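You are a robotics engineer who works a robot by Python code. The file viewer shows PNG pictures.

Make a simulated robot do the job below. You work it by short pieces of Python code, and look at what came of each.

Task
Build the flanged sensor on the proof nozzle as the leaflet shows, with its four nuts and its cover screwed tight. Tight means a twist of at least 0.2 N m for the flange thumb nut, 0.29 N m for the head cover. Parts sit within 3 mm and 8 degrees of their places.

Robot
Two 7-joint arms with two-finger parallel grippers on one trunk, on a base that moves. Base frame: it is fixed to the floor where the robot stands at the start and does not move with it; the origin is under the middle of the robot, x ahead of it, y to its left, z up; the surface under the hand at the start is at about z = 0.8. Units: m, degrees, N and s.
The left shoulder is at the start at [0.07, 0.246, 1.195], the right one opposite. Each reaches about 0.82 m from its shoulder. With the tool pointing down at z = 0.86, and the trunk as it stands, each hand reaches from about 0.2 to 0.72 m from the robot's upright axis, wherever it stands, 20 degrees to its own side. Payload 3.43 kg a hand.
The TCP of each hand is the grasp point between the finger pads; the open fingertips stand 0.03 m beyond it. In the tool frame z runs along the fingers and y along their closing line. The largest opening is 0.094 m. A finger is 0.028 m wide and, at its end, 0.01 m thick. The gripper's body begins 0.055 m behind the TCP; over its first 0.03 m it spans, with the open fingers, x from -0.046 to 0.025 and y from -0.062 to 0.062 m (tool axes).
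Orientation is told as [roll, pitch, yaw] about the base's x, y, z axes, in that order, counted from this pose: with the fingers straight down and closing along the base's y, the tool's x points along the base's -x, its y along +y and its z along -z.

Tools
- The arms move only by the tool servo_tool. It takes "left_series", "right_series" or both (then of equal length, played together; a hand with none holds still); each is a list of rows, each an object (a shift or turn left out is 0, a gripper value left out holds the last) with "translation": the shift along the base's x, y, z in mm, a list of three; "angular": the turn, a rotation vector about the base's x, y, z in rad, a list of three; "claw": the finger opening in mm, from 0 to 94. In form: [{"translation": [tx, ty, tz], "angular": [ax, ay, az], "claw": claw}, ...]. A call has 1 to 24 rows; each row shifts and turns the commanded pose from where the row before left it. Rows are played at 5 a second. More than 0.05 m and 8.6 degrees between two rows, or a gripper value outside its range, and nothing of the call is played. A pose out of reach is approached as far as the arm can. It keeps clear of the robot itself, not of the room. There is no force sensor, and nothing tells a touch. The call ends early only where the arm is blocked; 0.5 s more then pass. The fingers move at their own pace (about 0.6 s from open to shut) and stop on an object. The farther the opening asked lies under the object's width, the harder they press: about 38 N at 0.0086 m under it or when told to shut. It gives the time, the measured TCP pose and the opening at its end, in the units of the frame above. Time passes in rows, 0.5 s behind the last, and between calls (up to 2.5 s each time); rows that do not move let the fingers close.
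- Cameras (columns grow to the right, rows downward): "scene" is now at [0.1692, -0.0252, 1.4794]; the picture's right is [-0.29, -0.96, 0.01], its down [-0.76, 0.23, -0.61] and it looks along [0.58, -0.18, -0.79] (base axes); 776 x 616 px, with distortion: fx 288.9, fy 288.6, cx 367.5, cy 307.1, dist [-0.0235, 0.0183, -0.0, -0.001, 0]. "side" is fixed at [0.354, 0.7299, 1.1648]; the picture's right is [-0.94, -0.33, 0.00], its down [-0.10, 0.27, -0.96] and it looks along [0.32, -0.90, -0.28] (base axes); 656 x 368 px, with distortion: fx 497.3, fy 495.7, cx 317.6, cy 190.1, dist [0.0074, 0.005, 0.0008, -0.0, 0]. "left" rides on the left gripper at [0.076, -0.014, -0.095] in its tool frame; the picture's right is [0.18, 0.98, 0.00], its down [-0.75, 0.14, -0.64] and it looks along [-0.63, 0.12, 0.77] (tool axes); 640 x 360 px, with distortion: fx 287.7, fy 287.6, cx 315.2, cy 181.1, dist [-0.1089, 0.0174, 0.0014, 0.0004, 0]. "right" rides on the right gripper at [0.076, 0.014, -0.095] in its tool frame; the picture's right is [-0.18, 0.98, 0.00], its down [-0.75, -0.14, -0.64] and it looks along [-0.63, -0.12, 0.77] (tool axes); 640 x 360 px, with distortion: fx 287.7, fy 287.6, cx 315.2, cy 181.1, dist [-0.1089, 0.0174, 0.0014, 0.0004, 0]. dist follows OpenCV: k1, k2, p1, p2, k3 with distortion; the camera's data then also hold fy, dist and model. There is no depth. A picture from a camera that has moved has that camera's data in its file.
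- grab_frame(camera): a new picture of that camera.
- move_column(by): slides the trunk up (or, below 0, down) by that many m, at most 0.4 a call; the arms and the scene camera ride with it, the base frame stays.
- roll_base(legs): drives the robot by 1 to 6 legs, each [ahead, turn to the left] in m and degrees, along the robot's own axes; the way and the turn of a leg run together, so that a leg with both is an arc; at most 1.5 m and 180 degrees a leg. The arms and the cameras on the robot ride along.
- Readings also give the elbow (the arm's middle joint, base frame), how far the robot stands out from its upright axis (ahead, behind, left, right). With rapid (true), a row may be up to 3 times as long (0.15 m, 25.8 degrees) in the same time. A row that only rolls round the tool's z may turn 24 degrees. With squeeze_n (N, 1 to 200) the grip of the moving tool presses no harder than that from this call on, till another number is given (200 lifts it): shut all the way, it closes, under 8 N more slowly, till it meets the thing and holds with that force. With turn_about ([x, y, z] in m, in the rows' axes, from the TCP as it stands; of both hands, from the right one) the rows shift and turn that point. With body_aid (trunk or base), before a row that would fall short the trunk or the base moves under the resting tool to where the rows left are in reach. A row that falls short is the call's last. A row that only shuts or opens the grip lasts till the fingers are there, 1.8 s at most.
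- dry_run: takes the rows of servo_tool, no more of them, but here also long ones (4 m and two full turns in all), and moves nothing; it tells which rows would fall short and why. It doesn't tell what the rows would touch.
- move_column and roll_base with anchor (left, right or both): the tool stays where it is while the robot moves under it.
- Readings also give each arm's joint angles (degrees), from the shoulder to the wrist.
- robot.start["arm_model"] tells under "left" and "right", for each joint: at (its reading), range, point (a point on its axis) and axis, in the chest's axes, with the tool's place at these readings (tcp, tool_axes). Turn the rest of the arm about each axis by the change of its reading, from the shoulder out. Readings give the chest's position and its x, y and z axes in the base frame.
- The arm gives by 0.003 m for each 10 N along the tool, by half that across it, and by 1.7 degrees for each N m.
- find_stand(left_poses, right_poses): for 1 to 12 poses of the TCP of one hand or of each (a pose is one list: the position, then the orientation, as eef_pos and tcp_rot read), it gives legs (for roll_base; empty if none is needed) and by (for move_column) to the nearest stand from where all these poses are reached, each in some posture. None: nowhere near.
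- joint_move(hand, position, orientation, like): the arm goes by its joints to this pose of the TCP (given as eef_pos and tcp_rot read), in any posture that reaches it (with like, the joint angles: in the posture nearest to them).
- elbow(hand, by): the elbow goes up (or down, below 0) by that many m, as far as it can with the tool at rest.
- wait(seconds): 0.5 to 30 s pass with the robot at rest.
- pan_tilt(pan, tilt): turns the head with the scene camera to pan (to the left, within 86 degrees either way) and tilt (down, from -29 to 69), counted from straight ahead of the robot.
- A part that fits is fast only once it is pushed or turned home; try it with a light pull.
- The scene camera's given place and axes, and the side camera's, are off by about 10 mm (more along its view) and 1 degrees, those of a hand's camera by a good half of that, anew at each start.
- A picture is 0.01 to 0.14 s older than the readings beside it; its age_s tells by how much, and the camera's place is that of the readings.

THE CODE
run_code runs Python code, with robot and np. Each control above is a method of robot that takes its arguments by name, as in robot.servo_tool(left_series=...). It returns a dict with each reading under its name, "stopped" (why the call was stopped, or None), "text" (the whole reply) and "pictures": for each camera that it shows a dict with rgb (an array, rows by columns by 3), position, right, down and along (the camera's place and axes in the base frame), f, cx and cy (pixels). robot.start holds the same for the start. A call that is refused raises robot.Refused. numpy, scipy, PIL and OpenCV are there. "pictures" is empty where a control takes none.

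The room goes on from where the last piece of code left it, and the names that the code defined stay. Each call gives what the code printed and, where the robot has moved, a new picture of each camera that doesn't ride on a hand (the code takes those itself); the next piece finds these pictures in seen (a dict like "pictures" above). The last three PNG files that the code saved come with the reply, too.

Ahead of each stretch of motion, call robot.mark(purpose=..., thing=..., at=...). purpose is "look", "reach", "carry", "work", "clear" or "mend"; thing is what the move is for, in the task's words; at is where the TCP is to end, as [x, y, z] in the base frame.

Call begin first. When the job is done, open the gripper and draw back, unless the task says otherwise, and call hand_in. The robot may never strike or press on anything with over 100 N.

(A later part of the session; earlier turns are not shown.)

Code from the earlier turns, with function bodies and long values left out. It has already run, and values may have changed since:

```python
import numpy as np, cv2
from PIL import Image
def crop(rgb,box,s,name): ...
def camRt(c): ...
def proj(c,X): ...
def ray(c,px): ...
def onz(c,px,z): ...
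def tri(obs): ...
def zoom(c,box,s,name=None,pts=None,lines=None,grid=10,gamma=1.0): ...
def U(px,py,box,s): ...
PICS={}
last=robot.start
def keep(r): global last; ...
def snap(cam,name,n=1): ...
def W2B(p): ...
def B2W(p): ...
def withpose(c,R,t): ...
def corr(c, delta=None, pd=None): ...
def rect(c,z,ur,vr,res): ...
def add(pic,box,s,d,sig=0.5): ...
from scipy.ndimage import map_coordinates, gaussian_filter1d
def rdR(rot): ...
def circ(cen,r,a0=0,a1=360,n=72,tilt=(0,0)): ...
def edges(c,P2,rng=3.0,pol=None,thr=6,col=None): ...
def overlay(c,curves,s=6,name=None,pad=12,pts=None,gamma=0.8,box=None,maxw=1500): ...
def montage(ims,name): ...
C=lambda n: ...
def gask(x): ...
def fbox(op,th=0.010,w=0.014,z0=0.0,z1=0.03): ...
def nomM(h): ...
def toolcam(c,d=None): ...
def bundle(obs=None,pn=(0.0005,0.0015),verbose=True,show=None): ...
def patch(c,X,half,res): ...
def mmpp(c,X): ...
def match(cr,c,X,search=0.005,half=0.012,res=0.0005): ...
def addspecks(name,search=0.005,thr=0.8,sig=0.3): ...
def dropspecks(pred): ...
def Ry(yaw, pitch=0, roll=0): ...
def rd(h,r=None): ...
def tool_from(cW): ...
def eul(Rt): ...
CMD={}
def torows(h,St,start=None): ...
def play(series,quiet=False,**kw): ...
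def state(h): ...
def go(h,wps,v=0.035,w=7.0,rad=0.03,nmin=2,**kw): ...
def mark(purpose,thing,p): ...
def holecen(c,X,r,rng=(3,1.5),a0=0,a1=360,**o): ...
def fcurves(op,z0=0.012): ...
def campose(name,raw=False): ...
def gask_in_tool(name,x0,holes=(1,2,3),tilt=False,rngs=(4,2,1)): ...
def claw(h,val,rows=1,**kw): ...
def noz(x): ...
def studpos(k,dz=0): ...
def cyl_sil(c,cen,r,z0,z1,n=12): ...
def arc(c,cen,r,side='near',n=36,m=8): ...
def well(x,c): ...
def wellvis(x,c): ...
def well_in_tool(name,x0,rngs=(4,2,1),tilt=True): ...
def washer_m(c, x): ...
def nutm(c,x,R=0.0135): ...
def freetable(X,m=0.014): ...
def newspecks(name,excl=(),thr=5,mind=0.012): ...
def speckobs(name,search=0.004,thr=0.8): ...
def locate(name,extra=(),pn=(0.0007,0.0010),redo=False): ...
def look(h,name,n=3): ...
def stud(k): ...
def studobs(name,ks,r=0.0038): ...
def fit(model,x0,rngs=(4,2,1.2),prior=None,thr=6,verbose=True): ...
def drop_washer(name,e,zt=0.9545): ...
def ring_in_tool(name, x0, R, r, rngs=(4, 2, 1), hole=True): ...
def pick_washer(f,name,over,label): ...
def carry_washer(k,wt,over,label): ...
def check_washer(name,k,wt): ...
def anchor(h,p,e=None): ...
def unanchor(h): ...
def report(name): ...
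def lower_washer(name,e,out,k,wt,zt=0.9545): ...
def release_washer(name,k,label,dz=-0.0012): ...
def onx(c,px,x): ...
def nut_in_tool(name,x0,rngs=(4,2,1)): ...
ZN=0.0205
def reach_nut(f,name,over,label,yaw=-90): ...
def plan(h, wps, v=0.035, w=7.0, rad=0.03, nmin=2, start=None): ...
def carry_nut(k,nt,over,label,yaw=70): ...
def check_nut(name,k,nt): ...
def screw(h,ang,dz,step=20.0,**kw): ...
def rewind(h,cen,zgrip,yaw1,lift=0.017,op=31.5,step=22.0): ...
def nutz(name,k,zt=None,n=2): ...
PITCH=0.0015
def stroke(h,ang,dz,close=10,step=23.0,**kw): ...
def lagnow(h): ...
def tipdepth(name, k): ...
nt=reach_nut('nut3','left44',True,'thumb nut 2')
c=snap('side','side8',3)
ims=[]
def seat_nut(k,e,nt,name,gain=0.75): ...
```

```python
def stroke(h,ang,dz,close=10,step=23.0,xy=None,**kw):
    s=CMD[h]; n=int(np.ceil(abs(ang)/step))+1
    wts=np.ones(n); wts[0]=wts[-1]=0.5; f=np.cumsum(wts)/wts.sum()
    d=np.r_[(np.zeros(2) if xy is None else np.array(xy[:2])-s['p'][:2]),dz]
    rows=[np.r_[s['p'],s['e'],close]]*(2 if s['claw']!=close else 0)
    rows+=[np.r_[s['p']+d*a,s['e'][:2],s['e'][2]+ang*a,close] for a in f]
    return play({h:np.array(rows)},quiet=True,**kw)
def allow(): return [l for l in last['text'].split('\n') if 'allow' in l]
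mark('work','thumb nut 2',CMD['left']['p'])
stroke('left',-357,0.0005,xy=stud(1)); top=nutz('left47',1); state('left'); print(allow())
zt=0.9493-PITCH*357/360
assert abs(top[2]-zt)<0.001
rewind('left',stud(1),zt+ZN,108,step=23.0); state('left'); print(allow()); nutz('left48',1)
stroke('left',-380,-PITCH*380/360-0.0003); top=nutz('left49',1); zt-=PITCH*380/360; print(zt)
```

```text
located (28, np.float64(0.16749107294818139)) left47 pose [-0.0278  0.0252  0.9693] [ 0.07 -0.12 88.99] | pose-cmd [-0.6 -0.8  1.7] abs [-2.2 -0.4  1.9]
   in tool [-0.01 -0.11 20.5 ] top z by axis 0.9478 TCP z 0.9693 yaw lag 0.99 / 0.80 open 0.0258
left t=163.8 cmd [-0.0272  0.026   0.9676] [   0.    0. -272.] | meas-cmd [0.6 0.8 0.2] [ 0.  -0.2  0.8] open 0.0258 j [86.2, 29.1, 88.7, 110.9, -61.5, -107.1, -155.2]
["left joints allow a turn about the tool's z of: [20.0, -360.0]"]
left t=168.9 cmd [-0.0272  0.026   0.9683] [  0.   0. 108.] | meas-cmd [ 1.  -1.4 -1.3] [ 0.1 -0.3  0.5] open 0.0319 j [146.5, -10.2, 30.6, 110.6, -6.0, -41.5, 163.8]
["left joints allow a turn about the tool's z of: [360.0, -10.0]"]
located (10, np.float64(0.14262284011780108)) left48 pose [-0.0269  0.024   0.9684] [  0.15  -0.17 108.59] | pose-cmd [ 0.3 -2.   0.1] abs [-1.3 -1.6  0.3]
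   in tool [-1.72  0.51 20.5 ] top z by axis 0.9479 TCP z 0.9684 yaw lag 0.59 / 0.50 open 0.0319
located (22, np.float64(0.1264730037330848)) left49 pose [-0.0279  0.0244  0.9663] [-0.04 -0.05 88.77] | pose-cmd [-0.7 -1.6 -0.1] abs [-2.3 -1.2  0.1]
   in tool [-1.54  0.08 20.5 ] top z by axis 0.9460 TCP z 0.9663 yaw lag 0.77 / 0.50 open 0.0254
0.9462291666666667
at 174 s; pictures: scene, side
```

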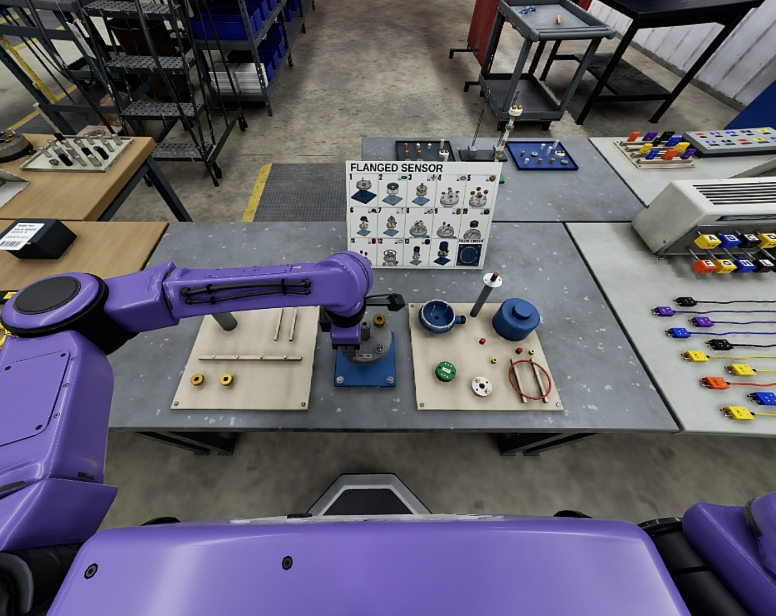

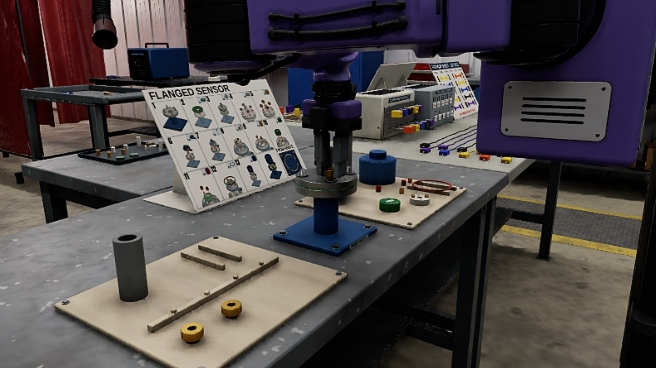

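```python
cen=stud(1)+[0.0003,0.0010,0]
rewind('left',cen,zt+ZN,108,step=23.0)
stroke('left',-380,-PITCH*380/360-0.0003); top=nutz('left50',1); zt-=PITCH*380/360; print(zt, tipdepth('left50',1))
rewind('left',cen,zt+ZN,108,step=23.0)
stroke('left',-372,-PITCH-0.0003); top=nutz('left51',1); print(tipdepth('left51',1))
go('left',[dict(yaw=CMD['left']['e'][2]-14)],w=5,quiet=True); nutz('left52',1); state('left'); print(tipdepth('left52',1))
montage([zoom(PICS[n],(285,105,360,185),7,gamma=0.7) for n in('left50','left51','left52')],'a.png')
```

```text
located (17, np.float64(0.1381225812412737)) left50 pose [-0.0276  0.0264  0.9644] [ 0.05 -0.14 88.73] | pose-cmd [-0.7 -0.7 -0.4] abs [-2.3 -0.3 -0.2]
   in tool [ 0.59  0.04 20.5 ] top z by axis 0.9438 TCP z 0.9644 yaw lag 0.73 / 0.70 open 0.0257
0.9446458333333333 0.006513407527238965
located (20, np.float64(0.12886469166518055)) left51 pose [-0.0277  0.0264  0.9644] [ 0.2  -0.17 97.45] | pose-cmd [-0.8 -0.7  1.1] abs [-2.4 -0.3  1.3]
   in tool [ 1.34 -0.17 20.5 ] top z by axis 0.9428 TCP z 0.9644 yaw lag 1.45 / 1.30 open 0.0258
0.005162877688662252
located (22, np.float64(0.1360491050331864)) left52 pose [-0.0275  0.0268  0.9643] [ 0.2  -0.27 83.15] | pose-cmd [-0.6 -0.2  1. ] abs [-2.2  0.2  1.2]
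   in tool [ 1.59  0.01 20.5 ] top z by axis 0.9429 TCP z 0.9643 yaw lag 1.15 / 0.90 open 0.0257
left t=195.9 cmd [-0.0269  0.027   0.9633] [   0.    0. -278.] | meas-cmd [1.7 2.5 0.8] [ 0.2 -0.3  0.9] open 0.0257 j [90.9, 28.9, 83.0, 110.6, -61.7, -100.9, -164.1]
0.005025762464697043
at 196 s; pictures: scene, side, a.png
```

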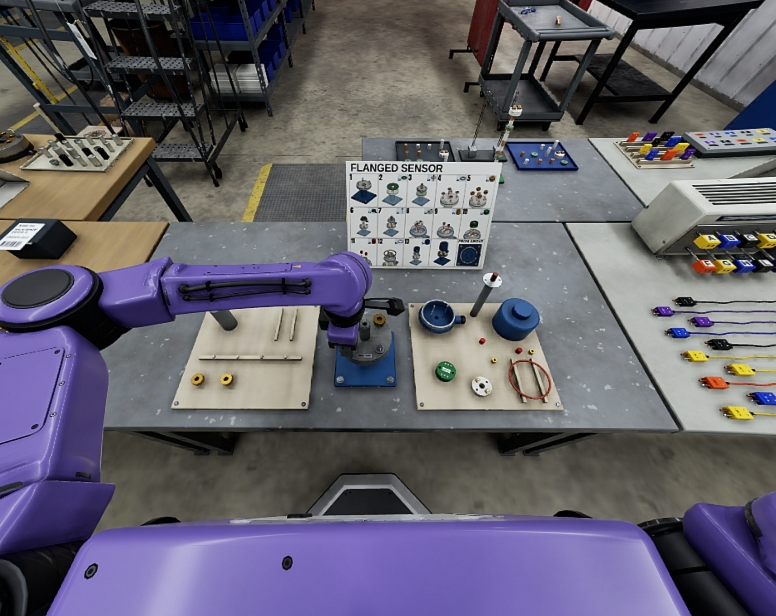

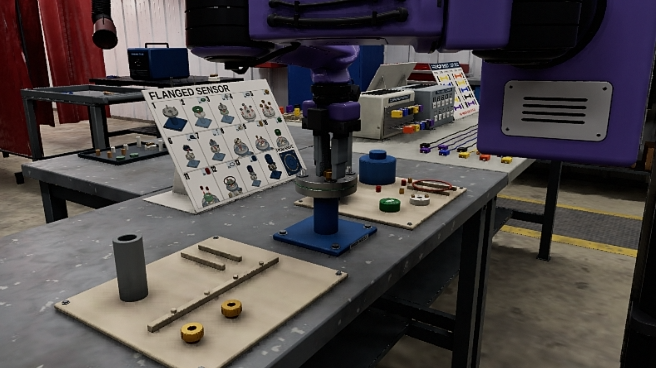

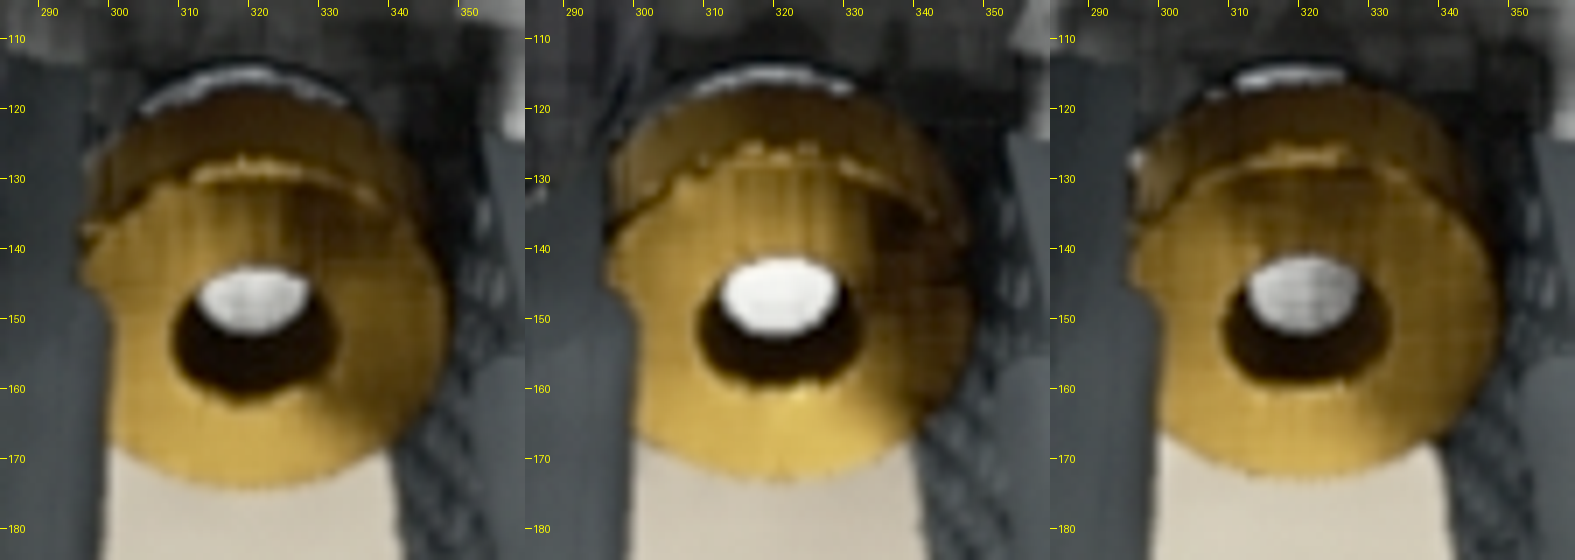

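```python
mark('clear','thumb nut 2',CMD['left']['p']+[0,0,0.05])
claw('left',31.5); nutz('left53',1); print(tipdepth('left53',1))
def knurl(name):
    X,r,ks,tc=nut_in_tool(name,[0,0,ZN+0.001]); a=np.radians(np.linspace(-65,65,261)); z=np.linspace(0.002,0.009,30)
    A,Z=np.meshgrid(a,z); Q=np.stack([X[0]+0.0135*np.cos(A),X[1]+0.0135*np.sin(A),X[2]+Z],-1).reshape(-1,3)
    q=proj(tc,Q).astype(np.float32); g=cv2.remap(tc['rgbf'].mean(2).astype(np.float32),q[:,0].reshape(A.shape),q[:,1].reshape(A.shape),cv2.INTER_CUBIC).mean(0)
    return (g-gaussian_filter1d(g,10))/gaussian_filter1d(g,10)
import matplotlib; matplotlib.use('Agg'); import matplotlib.pyplot as plt
plt.figure(figsize=(12,6))
for i,n in enumerate(('left51','left52','left53','left41_3','left42','left43')): plt.plot(np.linspace(-65,65,261),knurl(n)+0.2*i,label=n)
plt.legend(); plt.grid(); plt.savefig('a.png'); plt.close()
```

```text
left t=196.9 cmd [-0.0269  0.027   0.9633] [   0.    0. -278.] | meas-cmd [ 1.3 -0.4 -0.6] [ 0.3 -0.3  0.8] open 0.0317 j [90.9, 28.7, 82.9, 110.5, -61.7, -100.7, -164.1]
located (21, np.float64(0.13629293056857383)) left53 pose [-0.0266  0.026   0.9635] [ 0.34 -0.25 82.8 ] | pose-cmd [ 0.3 -1.1  0.1] abs [-1.3 -0.7  0.3]
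   in tool [ 0.18  0.53 20.5 ] top z by axis 0.9428 TCP z 0.9635 yaw lag 0.80 / 0.80 open 0.0317
0.005091333587362228
Traceback (most recent call last):
  File "code57", line 9, in <module>
    import matplotlib; matplotlib.use('Agg'); import matplotlib.pyplot as plt
    ^^^^^^^^^^^^^^^^^
ModuleNotFoundError: No module named 'matplotlib'
at 197 s; pictures: scene, side
```

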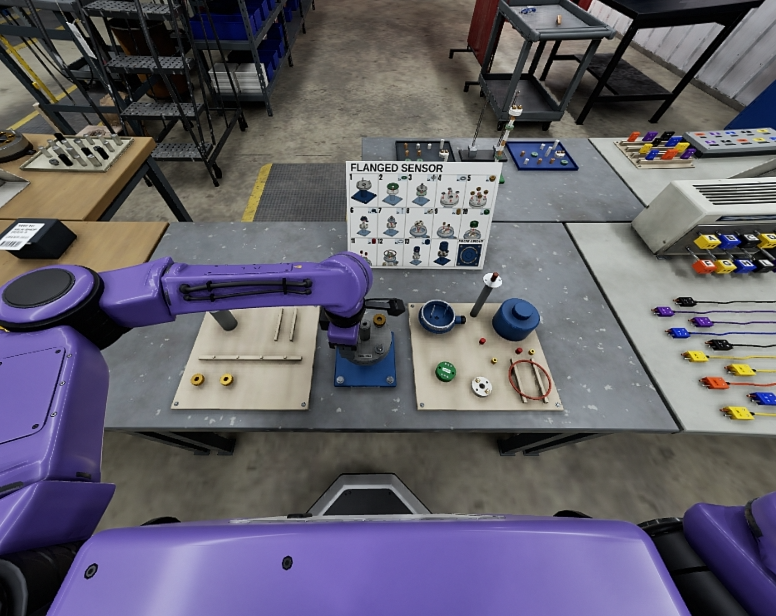

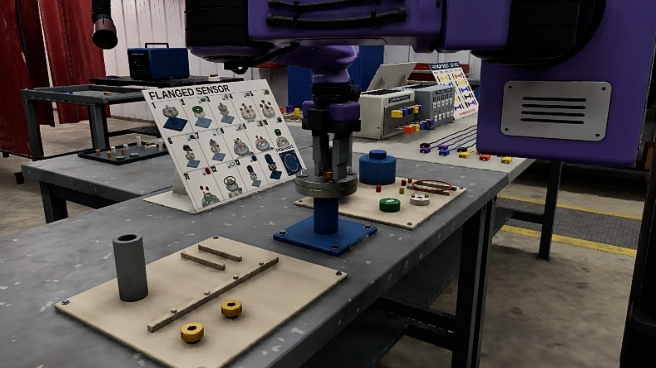

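```python
mark('work','thumb nut 2',CMD['left']['p'])
go('left',[dict(yaw=-240.5,d=[0,-0.0005,0])],w=8,quiet=True); nutz('left54',1)
stroke('left',-37.5,0,close=0,step=10); nutz('left55',1); print(tipdepth('left54',1),tipdepth('left55',1))
mark('clear','thumb nut 2',CMD['left']['p']+[0,0,0.05])
claw('left',31.5); nutz('left56',1); print(tipdepth('left56',1))
def unwrap(name):
    X,r,ks,tc=nut_in_tool(name,[0,0,ZN+0.001]); a=np.radians(np.linspace(-70,70,700)); z=np.linspace(-0.001,0.011,110)
    A,Z=np.meshgrid(a,z); Q=np.stack([X[0]+0.0135*np.cos(A),X[1]+0.0135*np.sin(A),X[2]+Z],-1).reshape(-1,3)
    q=proj(tc,Q).astype(np.float32); g=cv2.remap(tc['rgbf'].mean(2).astype(np.float32),q[:,0].reshape(A.shape),q[:,1].reshape(A.shape),cv2.INTER_CUBIC)
    b=cv2.GaussianBlur(g,(0,0),25); return np.clip(128+500*(g-b)/(b+10),0,255).astype(np.uint8)
Image.fromarray(np.vstack([unwrap(n) for n in('left51','left52','left53','left54','left55','left56')])).save('a.png')
```

```text
located (7, np.float64(0.09985330894838364)) left54 pose [-0.0264  0.0245  0.9633] [  0.21  -0.06 120.19] | pose-cmd [ 0.5 -2.1 -0.1] abs [-1.1 -1.7  0.1]
   in tool [-1.91  0.6  20.5 ] top z by axis 0.9432 TCP z 0.9633 yaw lag 0.69 / 0.70 open 0.0317
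located (20, np.float64(0.13534799711798695)) left55 pose [-0.0275  0.025   0.9633] [ 0.23  0.04 83.3 ] | pose-cmd [-0.6 -1.6 -0.1] abs [-2.2 -1.2  0.1]
   in tool [-0.82  0.04 20.5 ] top z by axis 0.9425 TCP z 0.9633 yaw lag 1.30 / 0.80 open 0.0261
0.0050394448475565515 0.005007581297878127
left t=201.9 cmd [-0.0269  0.0265  0.9633] [   0.    0. -278.] | meas-cmd [ 1.5 -0.1 -1.6] [0.3 0.1 0.8] open 0.0317 j [90.9, 28.9, 83.4, 110.6, -61.4, -100.8, -164.2]
located (23, np.float64(0.11220017818689866)) left56 pose [-0.0267  0.0255  0.9625] [ 0.22  0.18 82.86] | pose-cmd [ 0.2 -1.1 -0.9] abs [-1.4 -0.7 -0.7]
   in tool [-0.89  1.4  20.5 ] top z by axis 0.9428 TCP z 0.9625 yaw lag 0.86 / 0.80 open 0.0317
0.0049810266418082085
at 202 s; pictures: scene, side, a.png
```

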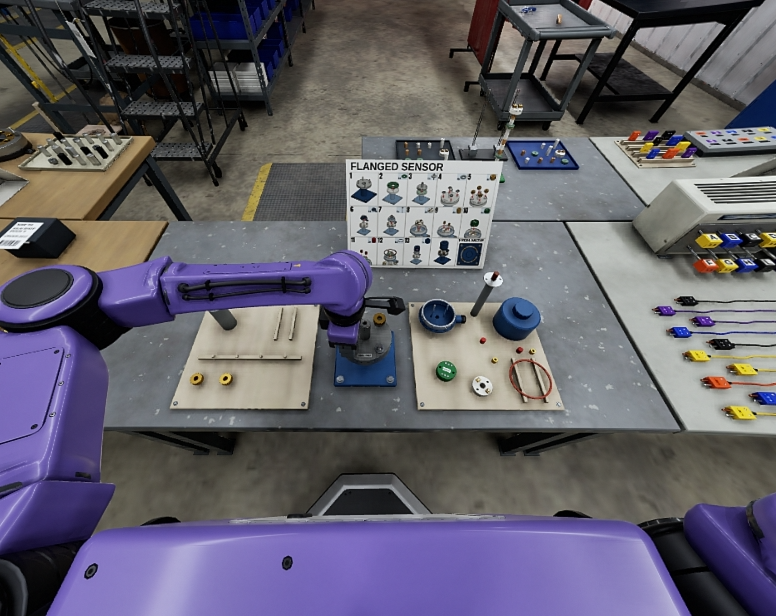

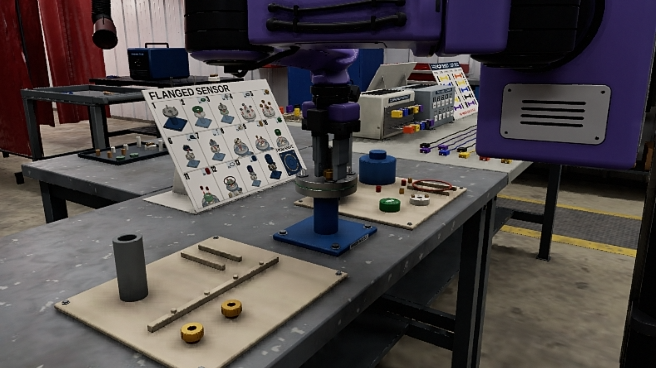

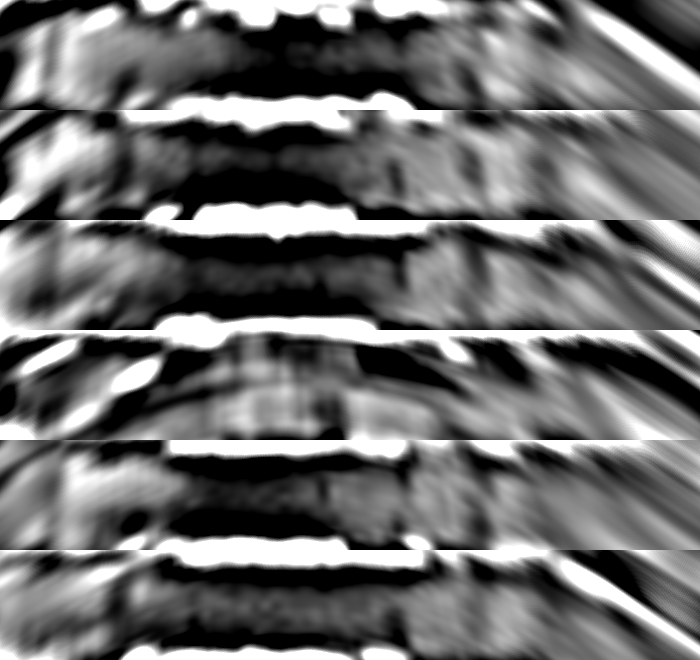

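```python
nt=reach_nut('nut2','left57',False,'thumb nut 3')
nt[2]+=0.0006; nt[0]+=0.0
carry_nut(2,nt,True,'thumb nut 3',yaw=93)
print(allow())
e=check_nut('left58',2,nt)
X,r,ks,tc=nut_in_tool('left58',nt); overlay(tc,ks,10,'b.png',box=(285,110,360,185),gamma=0.55)
```

```text
located (10, np.float64(0.2007140490627001)) left57a pose [-0.0566  0.3241  0.8429] [  0.02  -0.31 -89.73] | pose-cmd [-1.  -0.7 -0.9] abs [-2.6 -0.3 -0.7]
expected [ 0.8356  0.9894 19.6256] seen [ 0.8545  0.8329 19.6256] 5.546642896635977
left t=210.7 cmd [-0.0552  0.3254  0.8443] [  0.   0. -90.] | meas-cmd [ 1.2 -0.9 -0.5] [0.2 0.  0.5] open 0.0255 j [101.6, 77.4, 49.6, 120.3, -83.9, -73.8, -23.3]
located (9, np.float64(0.15890379748426608)) left57b pose [-0.0562  0.3245  0.8438] [  0.19  -0.1  -89.53] | pose-cmd [-1.1 -0.8 -0.4] abs [-2.7 -0.4 -0.2]
held [ 0.7437  0.1783 20.5806] 5.544677237434314
left t=217.8 cmd [-0.0278 -0.0368  0.9788] [ 0.  0. 93.] | meas-cmd [ 1.6 -0.4 -1.3] [ 0.1 -0.3  0.7] open 0.0255 j [139.5, -9.5, 40.8, 102.0, -16.7, -51.1, 167.3]
["left joints allow a turn about the tool's z of: [360.0, -10.0]"]
located (32, np.float64(0.1149661842219487)) left58 pose [-0.0269 -0.0374  0.9785] [ 0.09 -0.36 93.82] | pose-cmd [ 1.  -0.5 -0.3] abs [-0.6 -0.1 -0.1]
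in tool [ 0.1981 -0.2134 21.1806] 5.471326074149225
stud - nut bottom mm [-1.24 -0.26 -2.67]
at 218 s; pictures: scene, side, a.png, b.png
```

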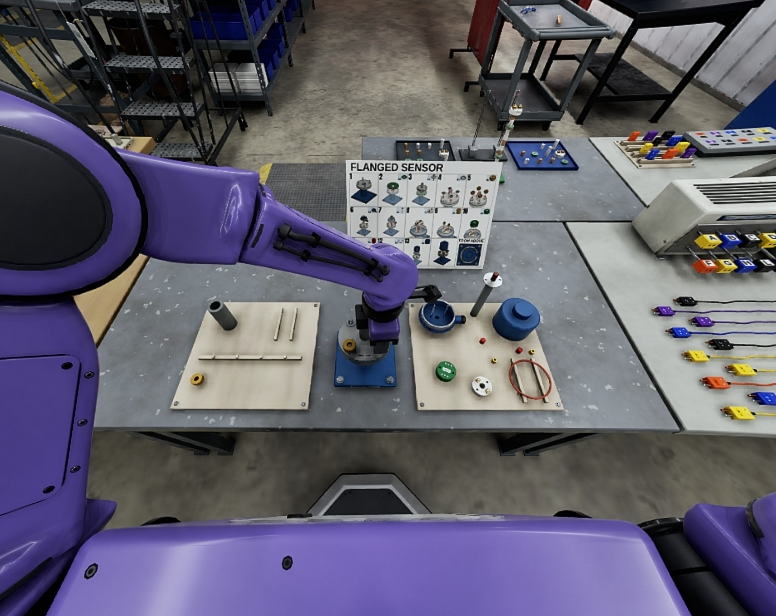

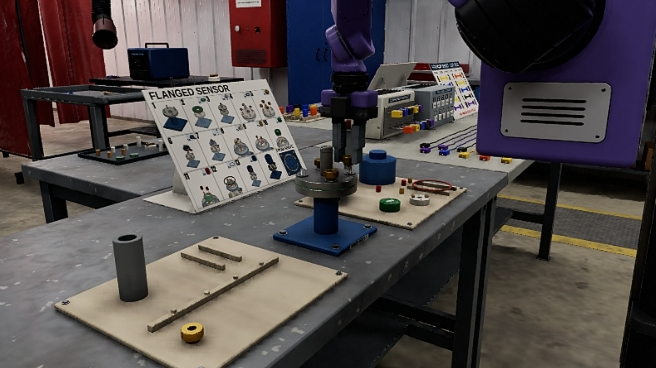

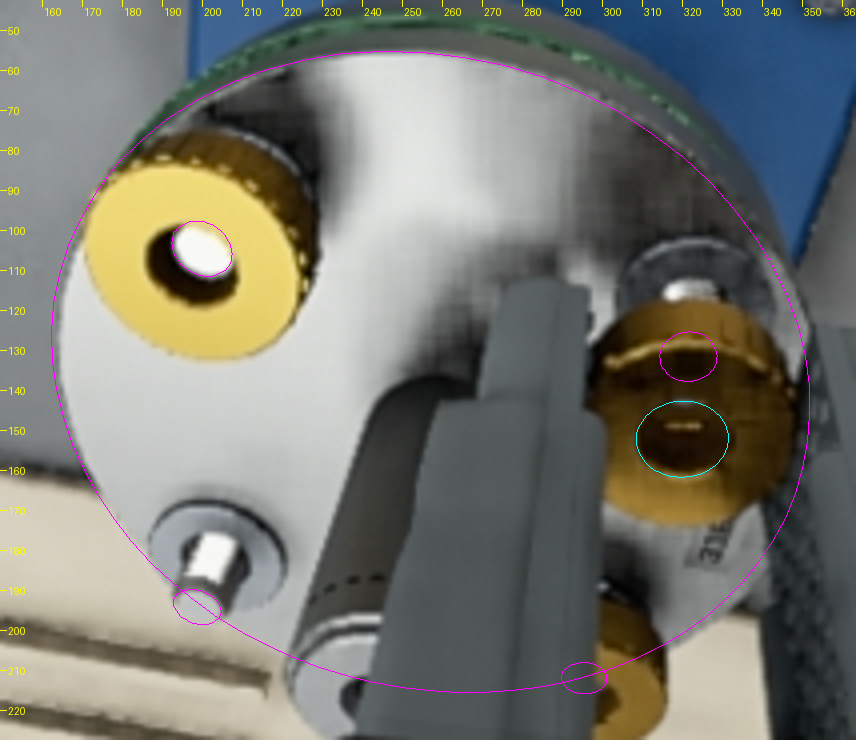

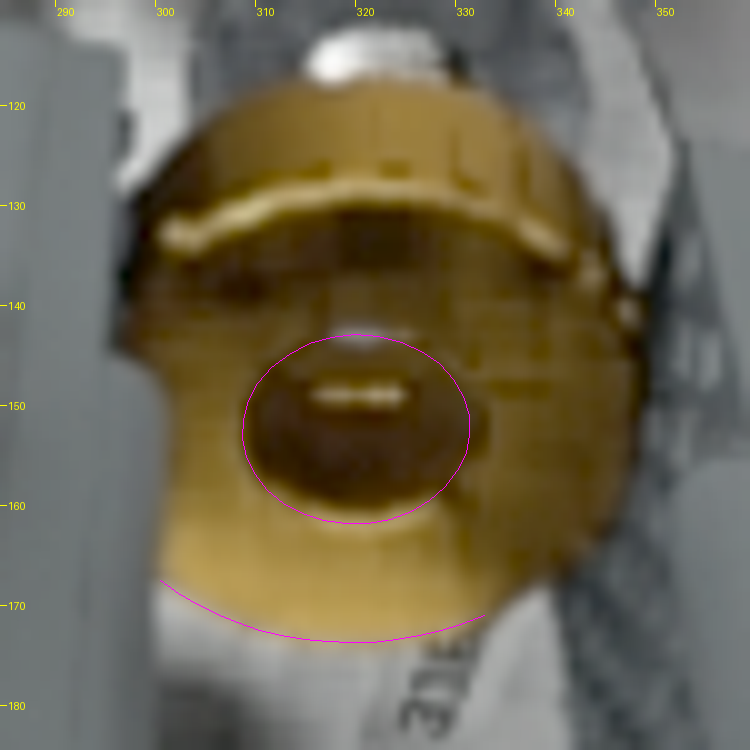

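```python
def run_nut(k,e,nt,tag,label,y1=96,yend=-274):
    top=seat_nut(k,e,nt,tag+'a',gain=0.85)
    assert abs(top[2]-0.9493)<0.0012
    mark('work',label,CMD['left']['p']); tot=CMD['left']['e'][2]-yend
    stroke('left',-tot,0.0005,xy=stud(k)); top=nutz(tag+'b',k); zt=0.9493-PITCH*tot/360; print(zt,allow())
    assert abs(top[2]-zt)<0.001
    cen=stud(k)+[0.0,0.0006,0]
    for j in 'cde':
        rewind('left',cen,zt+ZN,y1,step=23.0); a=y1-yend
        stroke('left',-a,-PITCH*a/360-0.0002); tot+=a; top=nutz(tag+j,k); zt-=PITCH*a/360
        print('total',tot,'expected %.4f'%zt,'tip depth %.2f'%(tipdepth(tag+j,k)*1e3))
        assert abs(top[2]-zt)<0.0015
    return tot
run_nut(2,[-0.00095,-0.00026],nt,'left59','thumb nut 3'); state('left'); print(allow())
montage([zoom(PICS[n],(285,105,360,185),7,gamma=0.7) for n in('left59c','left59d','left59e')],'a.png')
```

```text
located (29, np.float64(0.12523122556383343)) left59a pose [-0.0282 -0.0375  0.9697] [ 0.16 -0.48 93.81] | pose-cmd [ 0.4 -0.5  1.8] abs [-1.2 -0.1  2. ]
   in tool [ 0.68 -0.35 20.5 ] top z by axis 0.9486 TCP z 0.9697 yaw lag 0.81 / 0.70 open 0.0255
located (23, np.float64(0.1722241282269984)) left59b pose [-0.0285 -0.0369  0.9685] [ 0.13 -0.23 86.58] | pose-cmd [-0.6  0.6  0.1] abs [-2.2  1.   0.3]
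   in tool [ 0.66 -0.12 20.5 ] top z by axis 0.9482 TCP z 0.9685 yaw lag 0.58 / 0.50 open 0.0255
0.9477708333333333 ["left joints allow a turn about the tool's z of: [20.0, -360.0]"]
located (23, np.float64(0.16194259704831013)) left59c pose [-0.0284 -0.0378  0.9667] [ 0.13 -0.24 86.76] | pose-cmd [-0.4 -0.8  0.2] abs [-2.  -0.4  0.4]
   in tool [ 0.6  -0.15 20.5 ] top z by axis 0.9452 TCP z 0.9667 yaw lag 0.76 / 0.50 open 0.0255
total 737.0 expected 0.9462 tip depth 9.37
located (26, np.float64(0.12616448818276632)) left59d pose [-0.0283 -0.0376  0.9648] [ 0.1  -0.19 86.61] | pose-cmd [-0.3 -0.6 -0.2] abs [-1.9 -0.2  0. ]
   in tool [ 0.23  0.02 20.5 ] top z by axis 0.9442 TCP z 0.9648 yaw lag 0.61 / 0.60 open 0.0259
total 1107.0 expected 0.9447 tip depth 6.50
located (24, np.float64(0.11556127755739193)) left59e pose [-0.0284 -0.037   0.9628] [ 0.11 -0.14 87.08] | pose-cmd [-0.5 -0.  -0.6] abs [-2.1  0.4 -0.4]
   in tool [ 0.57 -0.01 20.5 ] top z by axis 0.9426 TCP z 0.9628 yaw lag 1.08 / 0.80 open 0.0256
total 1477.0 expected 0.9431 tip depth 5.12
left t=254.1 cmd [-0.0279 -0.037   0.9634] [   0.    0. -274.] | meas-cmd [ 0.1  1.8 -0.8] [ 0.1 -0.2  0.8] open 0.0256 j [83.7, 17.0, 90.1, 101.8, -62.6, -109.0, -153.5]
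["left joints allow a turn about the tool's z of: [20.0, -360.0]"]
at 254 s; pictures: scene, side, a.png
```

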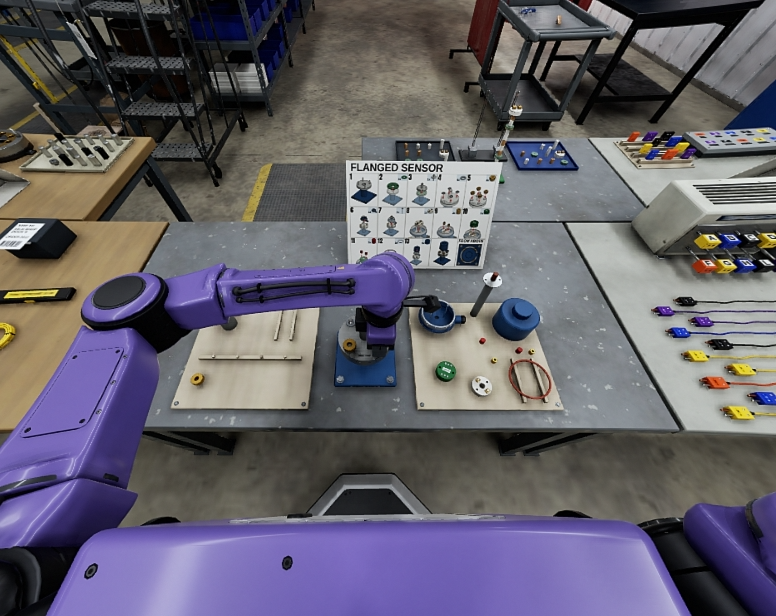

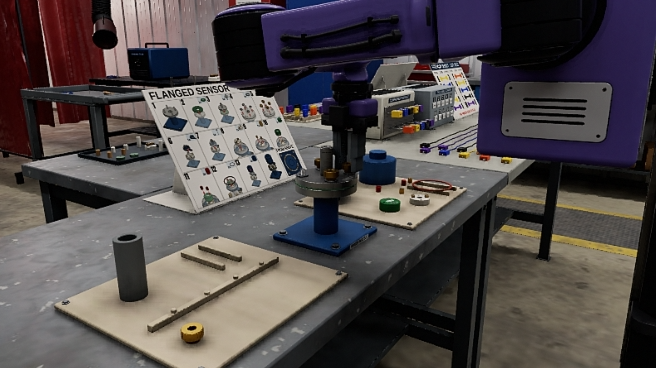

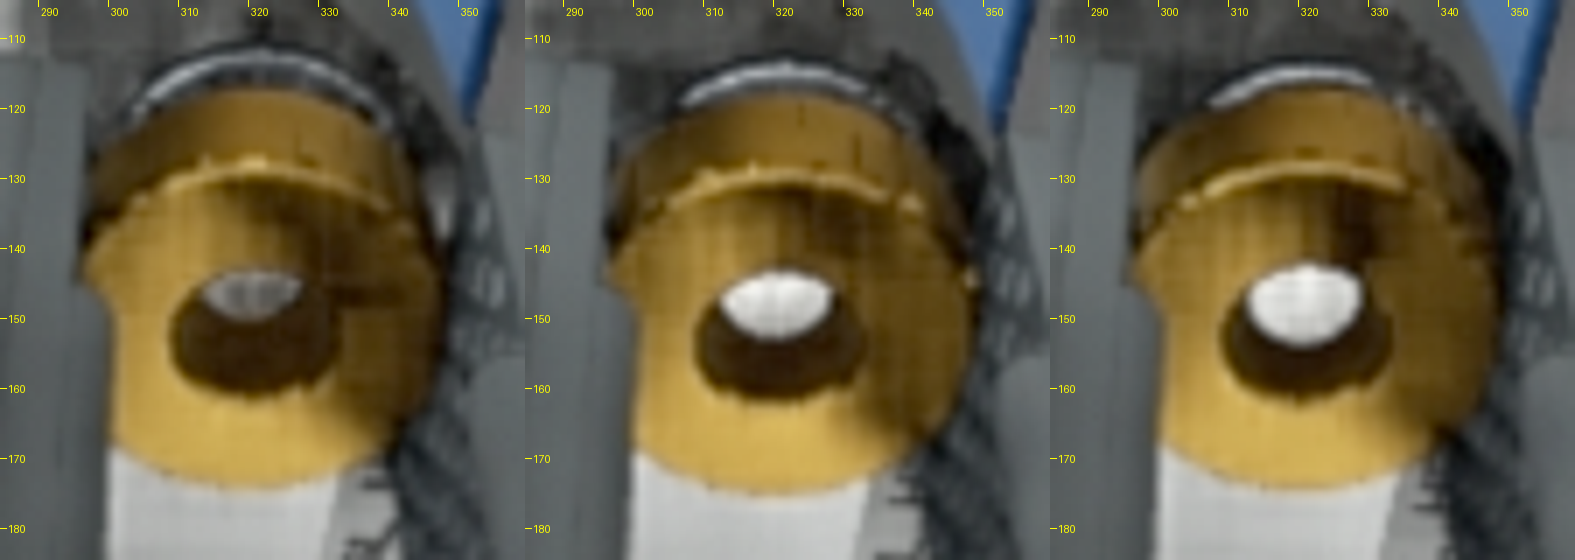

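```python
def unwrapW(name,k,a0,ztop=0.9428):
    c=C(name); X,r,ks,tc=nut_in_tool(name,[0,0,ZN+0.001]); p,Rt=tool_from(c); cen=p+Rt@X
    a=np.radians(a0+np.linspace(-60,60,960)); z=np.linspace(0.001,-0.011,110)
    A,Z=np.meshgrid(a,z); Q=np.stack([cen[0]+0.0135*np.cos(A),cen[1]+0.0135*np.sin(A),cen[2]+Z],-1).reshape(-1,3)
    q=proj(c,Q).astype(np.float32); g=cv2.remap(c['rgbf'].mean(2).astype(np.float32),q[:,0].reshape(A.shape),q[:,1].reshape(A.shape),cv2.INTER_CUBIC)
    b=cv2.blur(g,(121,1)); return np.clip(128+700*(g-b)/(b+10),0,255).astype(np.uint8)
nutz('left60',2,n=8)
go('left',[dict(yaw=CMD['left']['e'][2]-8.5)],w=4,quiet=True); nutz('left61',2,n=8); print(tipdepth('left60',2),tipdepth('left61',2))
Image.fromarray(np.vstack([unwrapW(n,2,-98) for n in('left60','left61')])).resize((1440,440)).save('a.png')
```

```text
located (24, np.float64(0.11588798393842875)) left60 pose [-0.0284 -0.037   0.9628] [ 0.11 -0.14 87.08] | pose-cmd [-0.5 -0.  -0.6] abs [-2.1  0.4 -0.4]
   in tool [ 0.58 -0.01 20.5 ] top z by axis 0.9426 TCP z 0.9628 yaw lag 1.08 / 0.80 open 0.0256
located (19, np.float64(0.15986779523059508)) left61 pose [-0.0284 -0.0378  0.9628] [ 0.29  0.17 78.57] | pose-cmd [-0.5 -0.8 -0.6] abs [-2.1 -0.4 -0.4]
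   in tool [-0.65  0.03 20.5 ] top z by axis 0.9429 TCP z 0.9628 yaw lag 1.07 / 1.00 open 0.0256
0.005108639613284586 0.005027186438889237
at 256 s; pictures: scene, side, a.png
```

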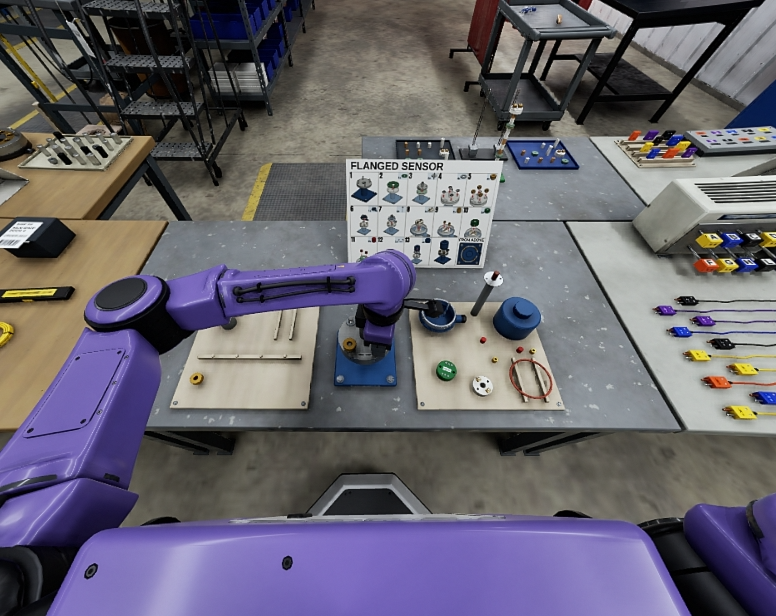

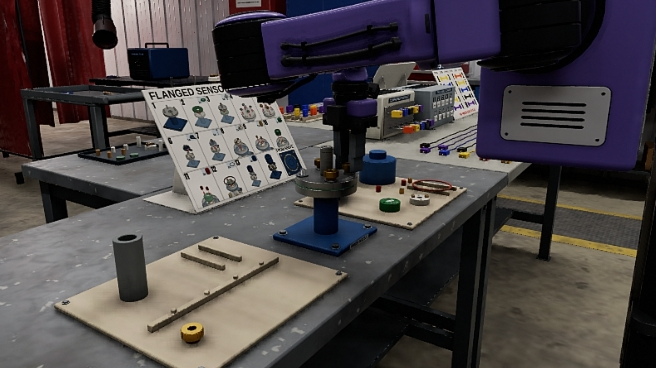

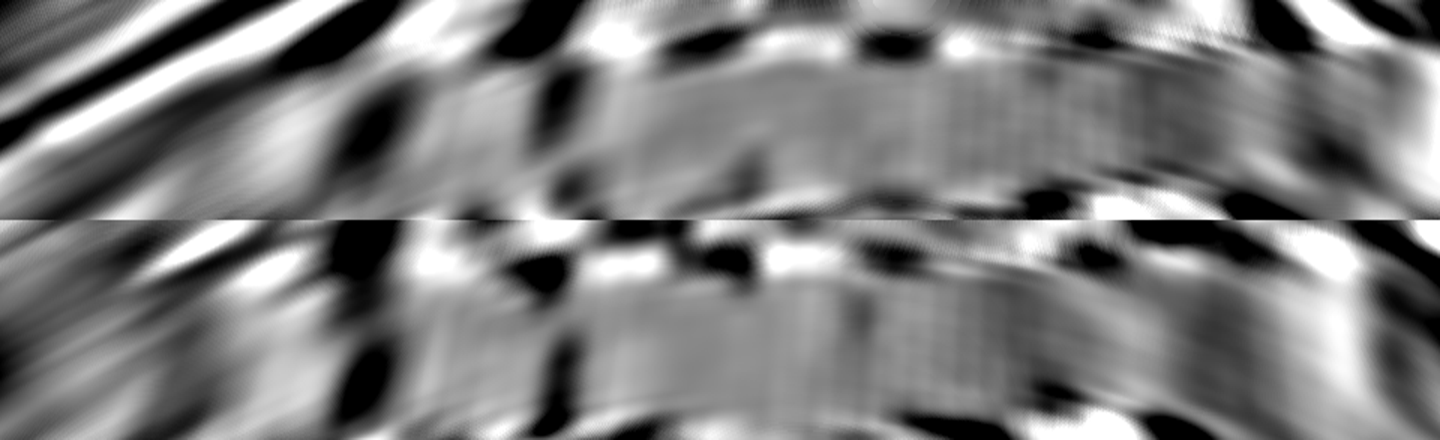

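```python
mark('clear','thumb nut 3',CMD['left']['p']+[0,0,0.05])
claw('left',31.5); nutz('left62',2)
nt=reach_nut('nut1','left63',True,'thumb nut 4')
nt[2]+=0.0004
carry_nut(0,nt,False,'thumb nut 4',yaw=93)
print(allow())
e=check_nut('left64',0,nt)
X,r,ks,tc=nut_in_tool('left64',nt); overlay(tc,ks,10,'b.png',box=(285,110,360,185),gamma=0.55)
```

```text
left t=256.1 cmd [-0.0279 -0.037   0.9634] [   0.     0.  -282.5] | meas-cmd [ 1.1 -1.3 -0.5] [-0.1  0.   0.5] open 0.0314 j [82.7, 17.0, 91.7, 102.0, -62.5, -110.7, -161.4]
located (18, np.float64(0.2099490776353659)) left62 pose [-0.0276 -0.0381  0.9629] [-0.04  0.03 78.02] | pose-cmd [ 0.4 -1.2 -0.6] abs [-1.2 -0.8 -0.4]
   in tool [-0.88  0.8  20.5 ] top z by axis 0.9430 TCP z 0.9629 yaw lag 0.52 / 0.50 open 0.0314
located (4, np.float64(0.24237052727184905)) left63a pose [-0.0543  0.3938  0.8441] [  0.04   0.09 -89.57] | pose-cmd [ 0.7 -0.9  0.3] abs [-0.9 -0.5  0.5]
expected [ 0.8782 -0.6755 20.8468] seen [ 1.108  -0.1657 20.8468] 5.607060433351135
left t=265.1 cmd [-0.055   0.3953  0.8435] [  0.   0. -90.] | meas-cmd [ 1.1 -0.3 -0.7] [ 0.  -0.1  0.5] open 0.0258 j [96.8, 86.3, 56.1, 114.7, -81.2, -75.5, -37.3]
located (4, np.float64(0.18116506602735996)) left63b pose [-0.0558  0.3948  0.8429] [ -0.01  -0.03 -89.49] | pose-cmd [-0.8 -0.6 -0.7] abs [-2.4 -0.2 -0.5]
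held [ 0.0817  0.1321 19.631 ] 5.578419400091645
left t=272.3 cmd [0.0365 0.0253 0.9777] [ 0.  0. 93.] | meas-cmd [-0.5  1.1 -0.6] [ 0.1 -0.1  0.7] open 0.0258 j [124.8, 10.6, 47.0, 97.1, -37.1, -66.0, 174.1]
["left joints allow a turn about the tool's z of: [360.0, -30.0]"]
located (28, np.float64(0.15063511790932804)) left64 pose [0.0355 0.0253 0.9784] [ 0.1  -0.1  93.61] | pose-cmd [-1.   0.   0.7] abs [-2.6  0.4  0.9]
in tool [-0.0814  0.1623 20.031 ] 5.62327408310811
stud - nut bottom mm [ 1.12 -0.24 -3.66]
at 272 s; pictures: scene, side, a.png, b.png
```

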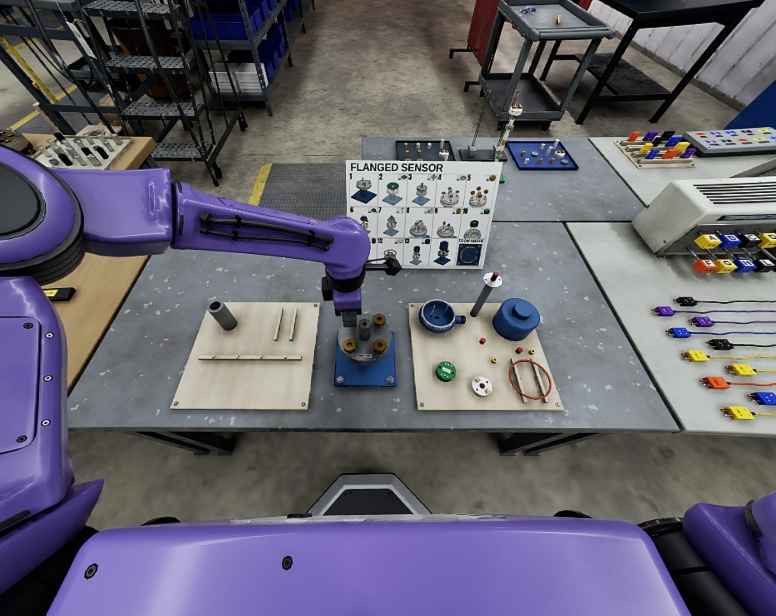

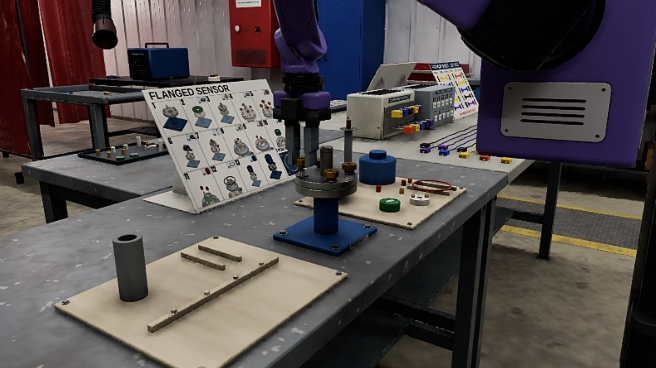

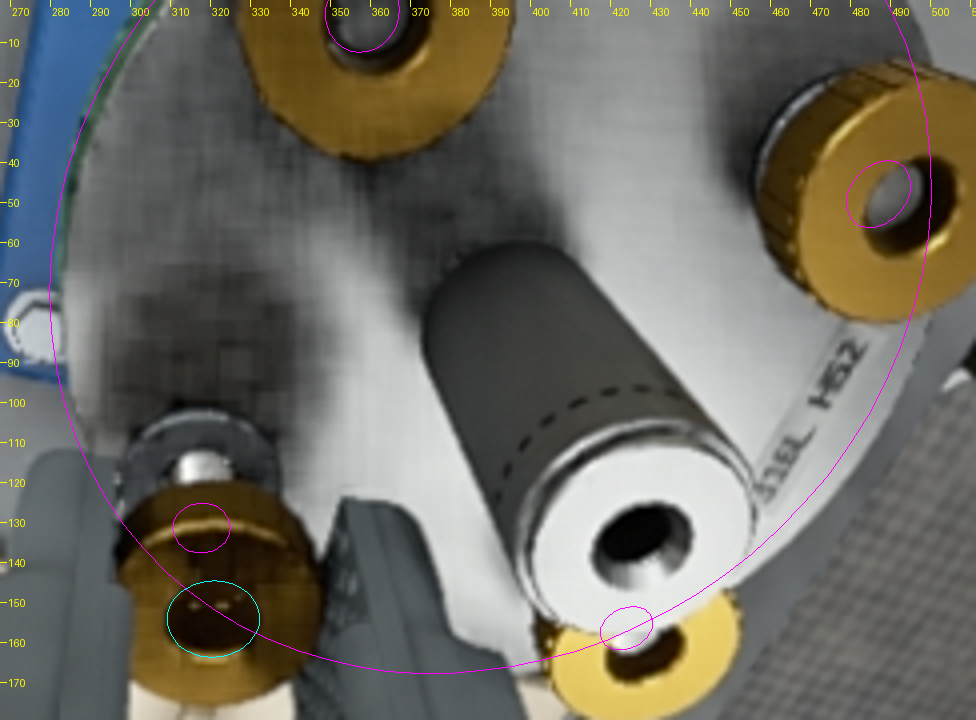

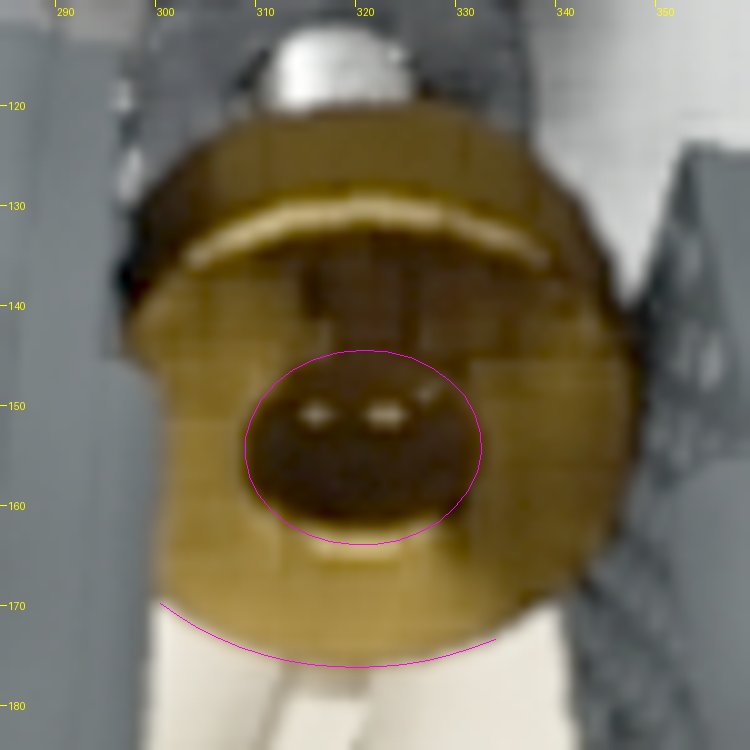

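```python
yend=-274
for yend in(-276,-272,-268,-264):
    s=CMD['left']; St=np.array([np.r_[s['p'],0,0,s['e'][2]+(yend-s['e'][2])*a,s['claw']] for a in np.linspace(0,1,18)[1:]])
    t=robot.dry_run(left_series=torows('left',St))['text']; print(yend,t)
    if 'every row is in reach' in t: break
run_nut(0,[0.0011,-0.0002],nt,'left65','thumb nut 4',y1=95,yend=yend+3); state('left'); print(allow())
montage([zoom(PICS[n],(285,105,360,185),7,gamma=0.7) for n in('left65c','left65d','left65e')],'a.png')
```

```text
-276 every row is in reach
located (27, np.float64(0.13960623572668762)) left65a pose [0.0361 0.0249 0.9683] [ 0.22 -0.22 93.61] | pose-cmd [-1.4 -0.2  1.4] abs [-3.   0.2  1.6]
   in tool [-0.5   0.38 20.5 ] top z by axis 0.9484 TCP z 0.9683 yaw lag 0.61 / 0.60 open 0.0258
located (22, np.float64(0.14342535085298838)) left65b pose [0.0358 0.0251 0.9675] [ 0.11 -0.14 87.8 ] | pose-cmd [-0.5 -0.1  0.2] abs [-2.1  0.3  0.4]
   in tool [-0.48  0.07 20.5 ] top z by axis 0.9479 TCP z 0.9675 yaw lag 0.80 / 0.50 open 0.026
0.947775 ["left joints allow a turn about the tool's z of: [10.0, -360.0]"]
located (21, np.float64(0.13138134861960055)) left65c pose [0.0361 0.0252 0.9657] [ 0.17 -0.28 87.73] | pose-cmd [-0.2 -0.5 -0.8] abs [-1.8 -0.1 -0.6]
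   in tool [-0.31 -0.   20.5 ] top z by axis 0.9460 TCP z 0.9657 yaw lag 0.73 / 0.60 open 0.0257
total 734.0 expected 0.9462 tip depth 8.38
located (22, np.float64(0.16920499701525002)) left65d pose [0.0357 0.0252 0.9627] [-0.05 -0.28 87.9 ] | pose-cmd [-0.7 -0.6 -2.4] abs [-2.3 -0.2 -2.2]
   in tool [-1.27  0.12 20.5 ] top z by axis 0.9443 TCP z 0.9627 yaw lag 0.90 / 0.60 open 0.0258
total 1102.0 expected 0.9447 tip depth 6.92
located (22, np.float64(0.14943734133771752)) left65e pose [0.0361 0.0261 0.9625] [ 0.14 -0.3  88.28] | pose-cmd [-0.2  0.3 -1. ] abs [-1.8  0.7 -0.8]
   in tool [ 0.16 -0.08 20.5 ] top z by axis 0.9433 TCP z 0.9625 yaw lag 1.28 / 1.30 open 0.0258
total 1470.0 expected 0.9432 tip depth 5.56
left t=307.5 cmd [0.0364 0.0258 0.9635] [   0.    0. -273.] | meas-cmd [ 0.6  1.  -1.3] [ 0.1 -0.5  1.3] open 0.0258 j [87.1, 25.1, 87.7, 96.7, -61.3, -105.0, -166.9]
["left joints allow a turn about the tool's z of: [0.0, -360.0]"]
at 308 s; pictures: scene, side, a.png
```

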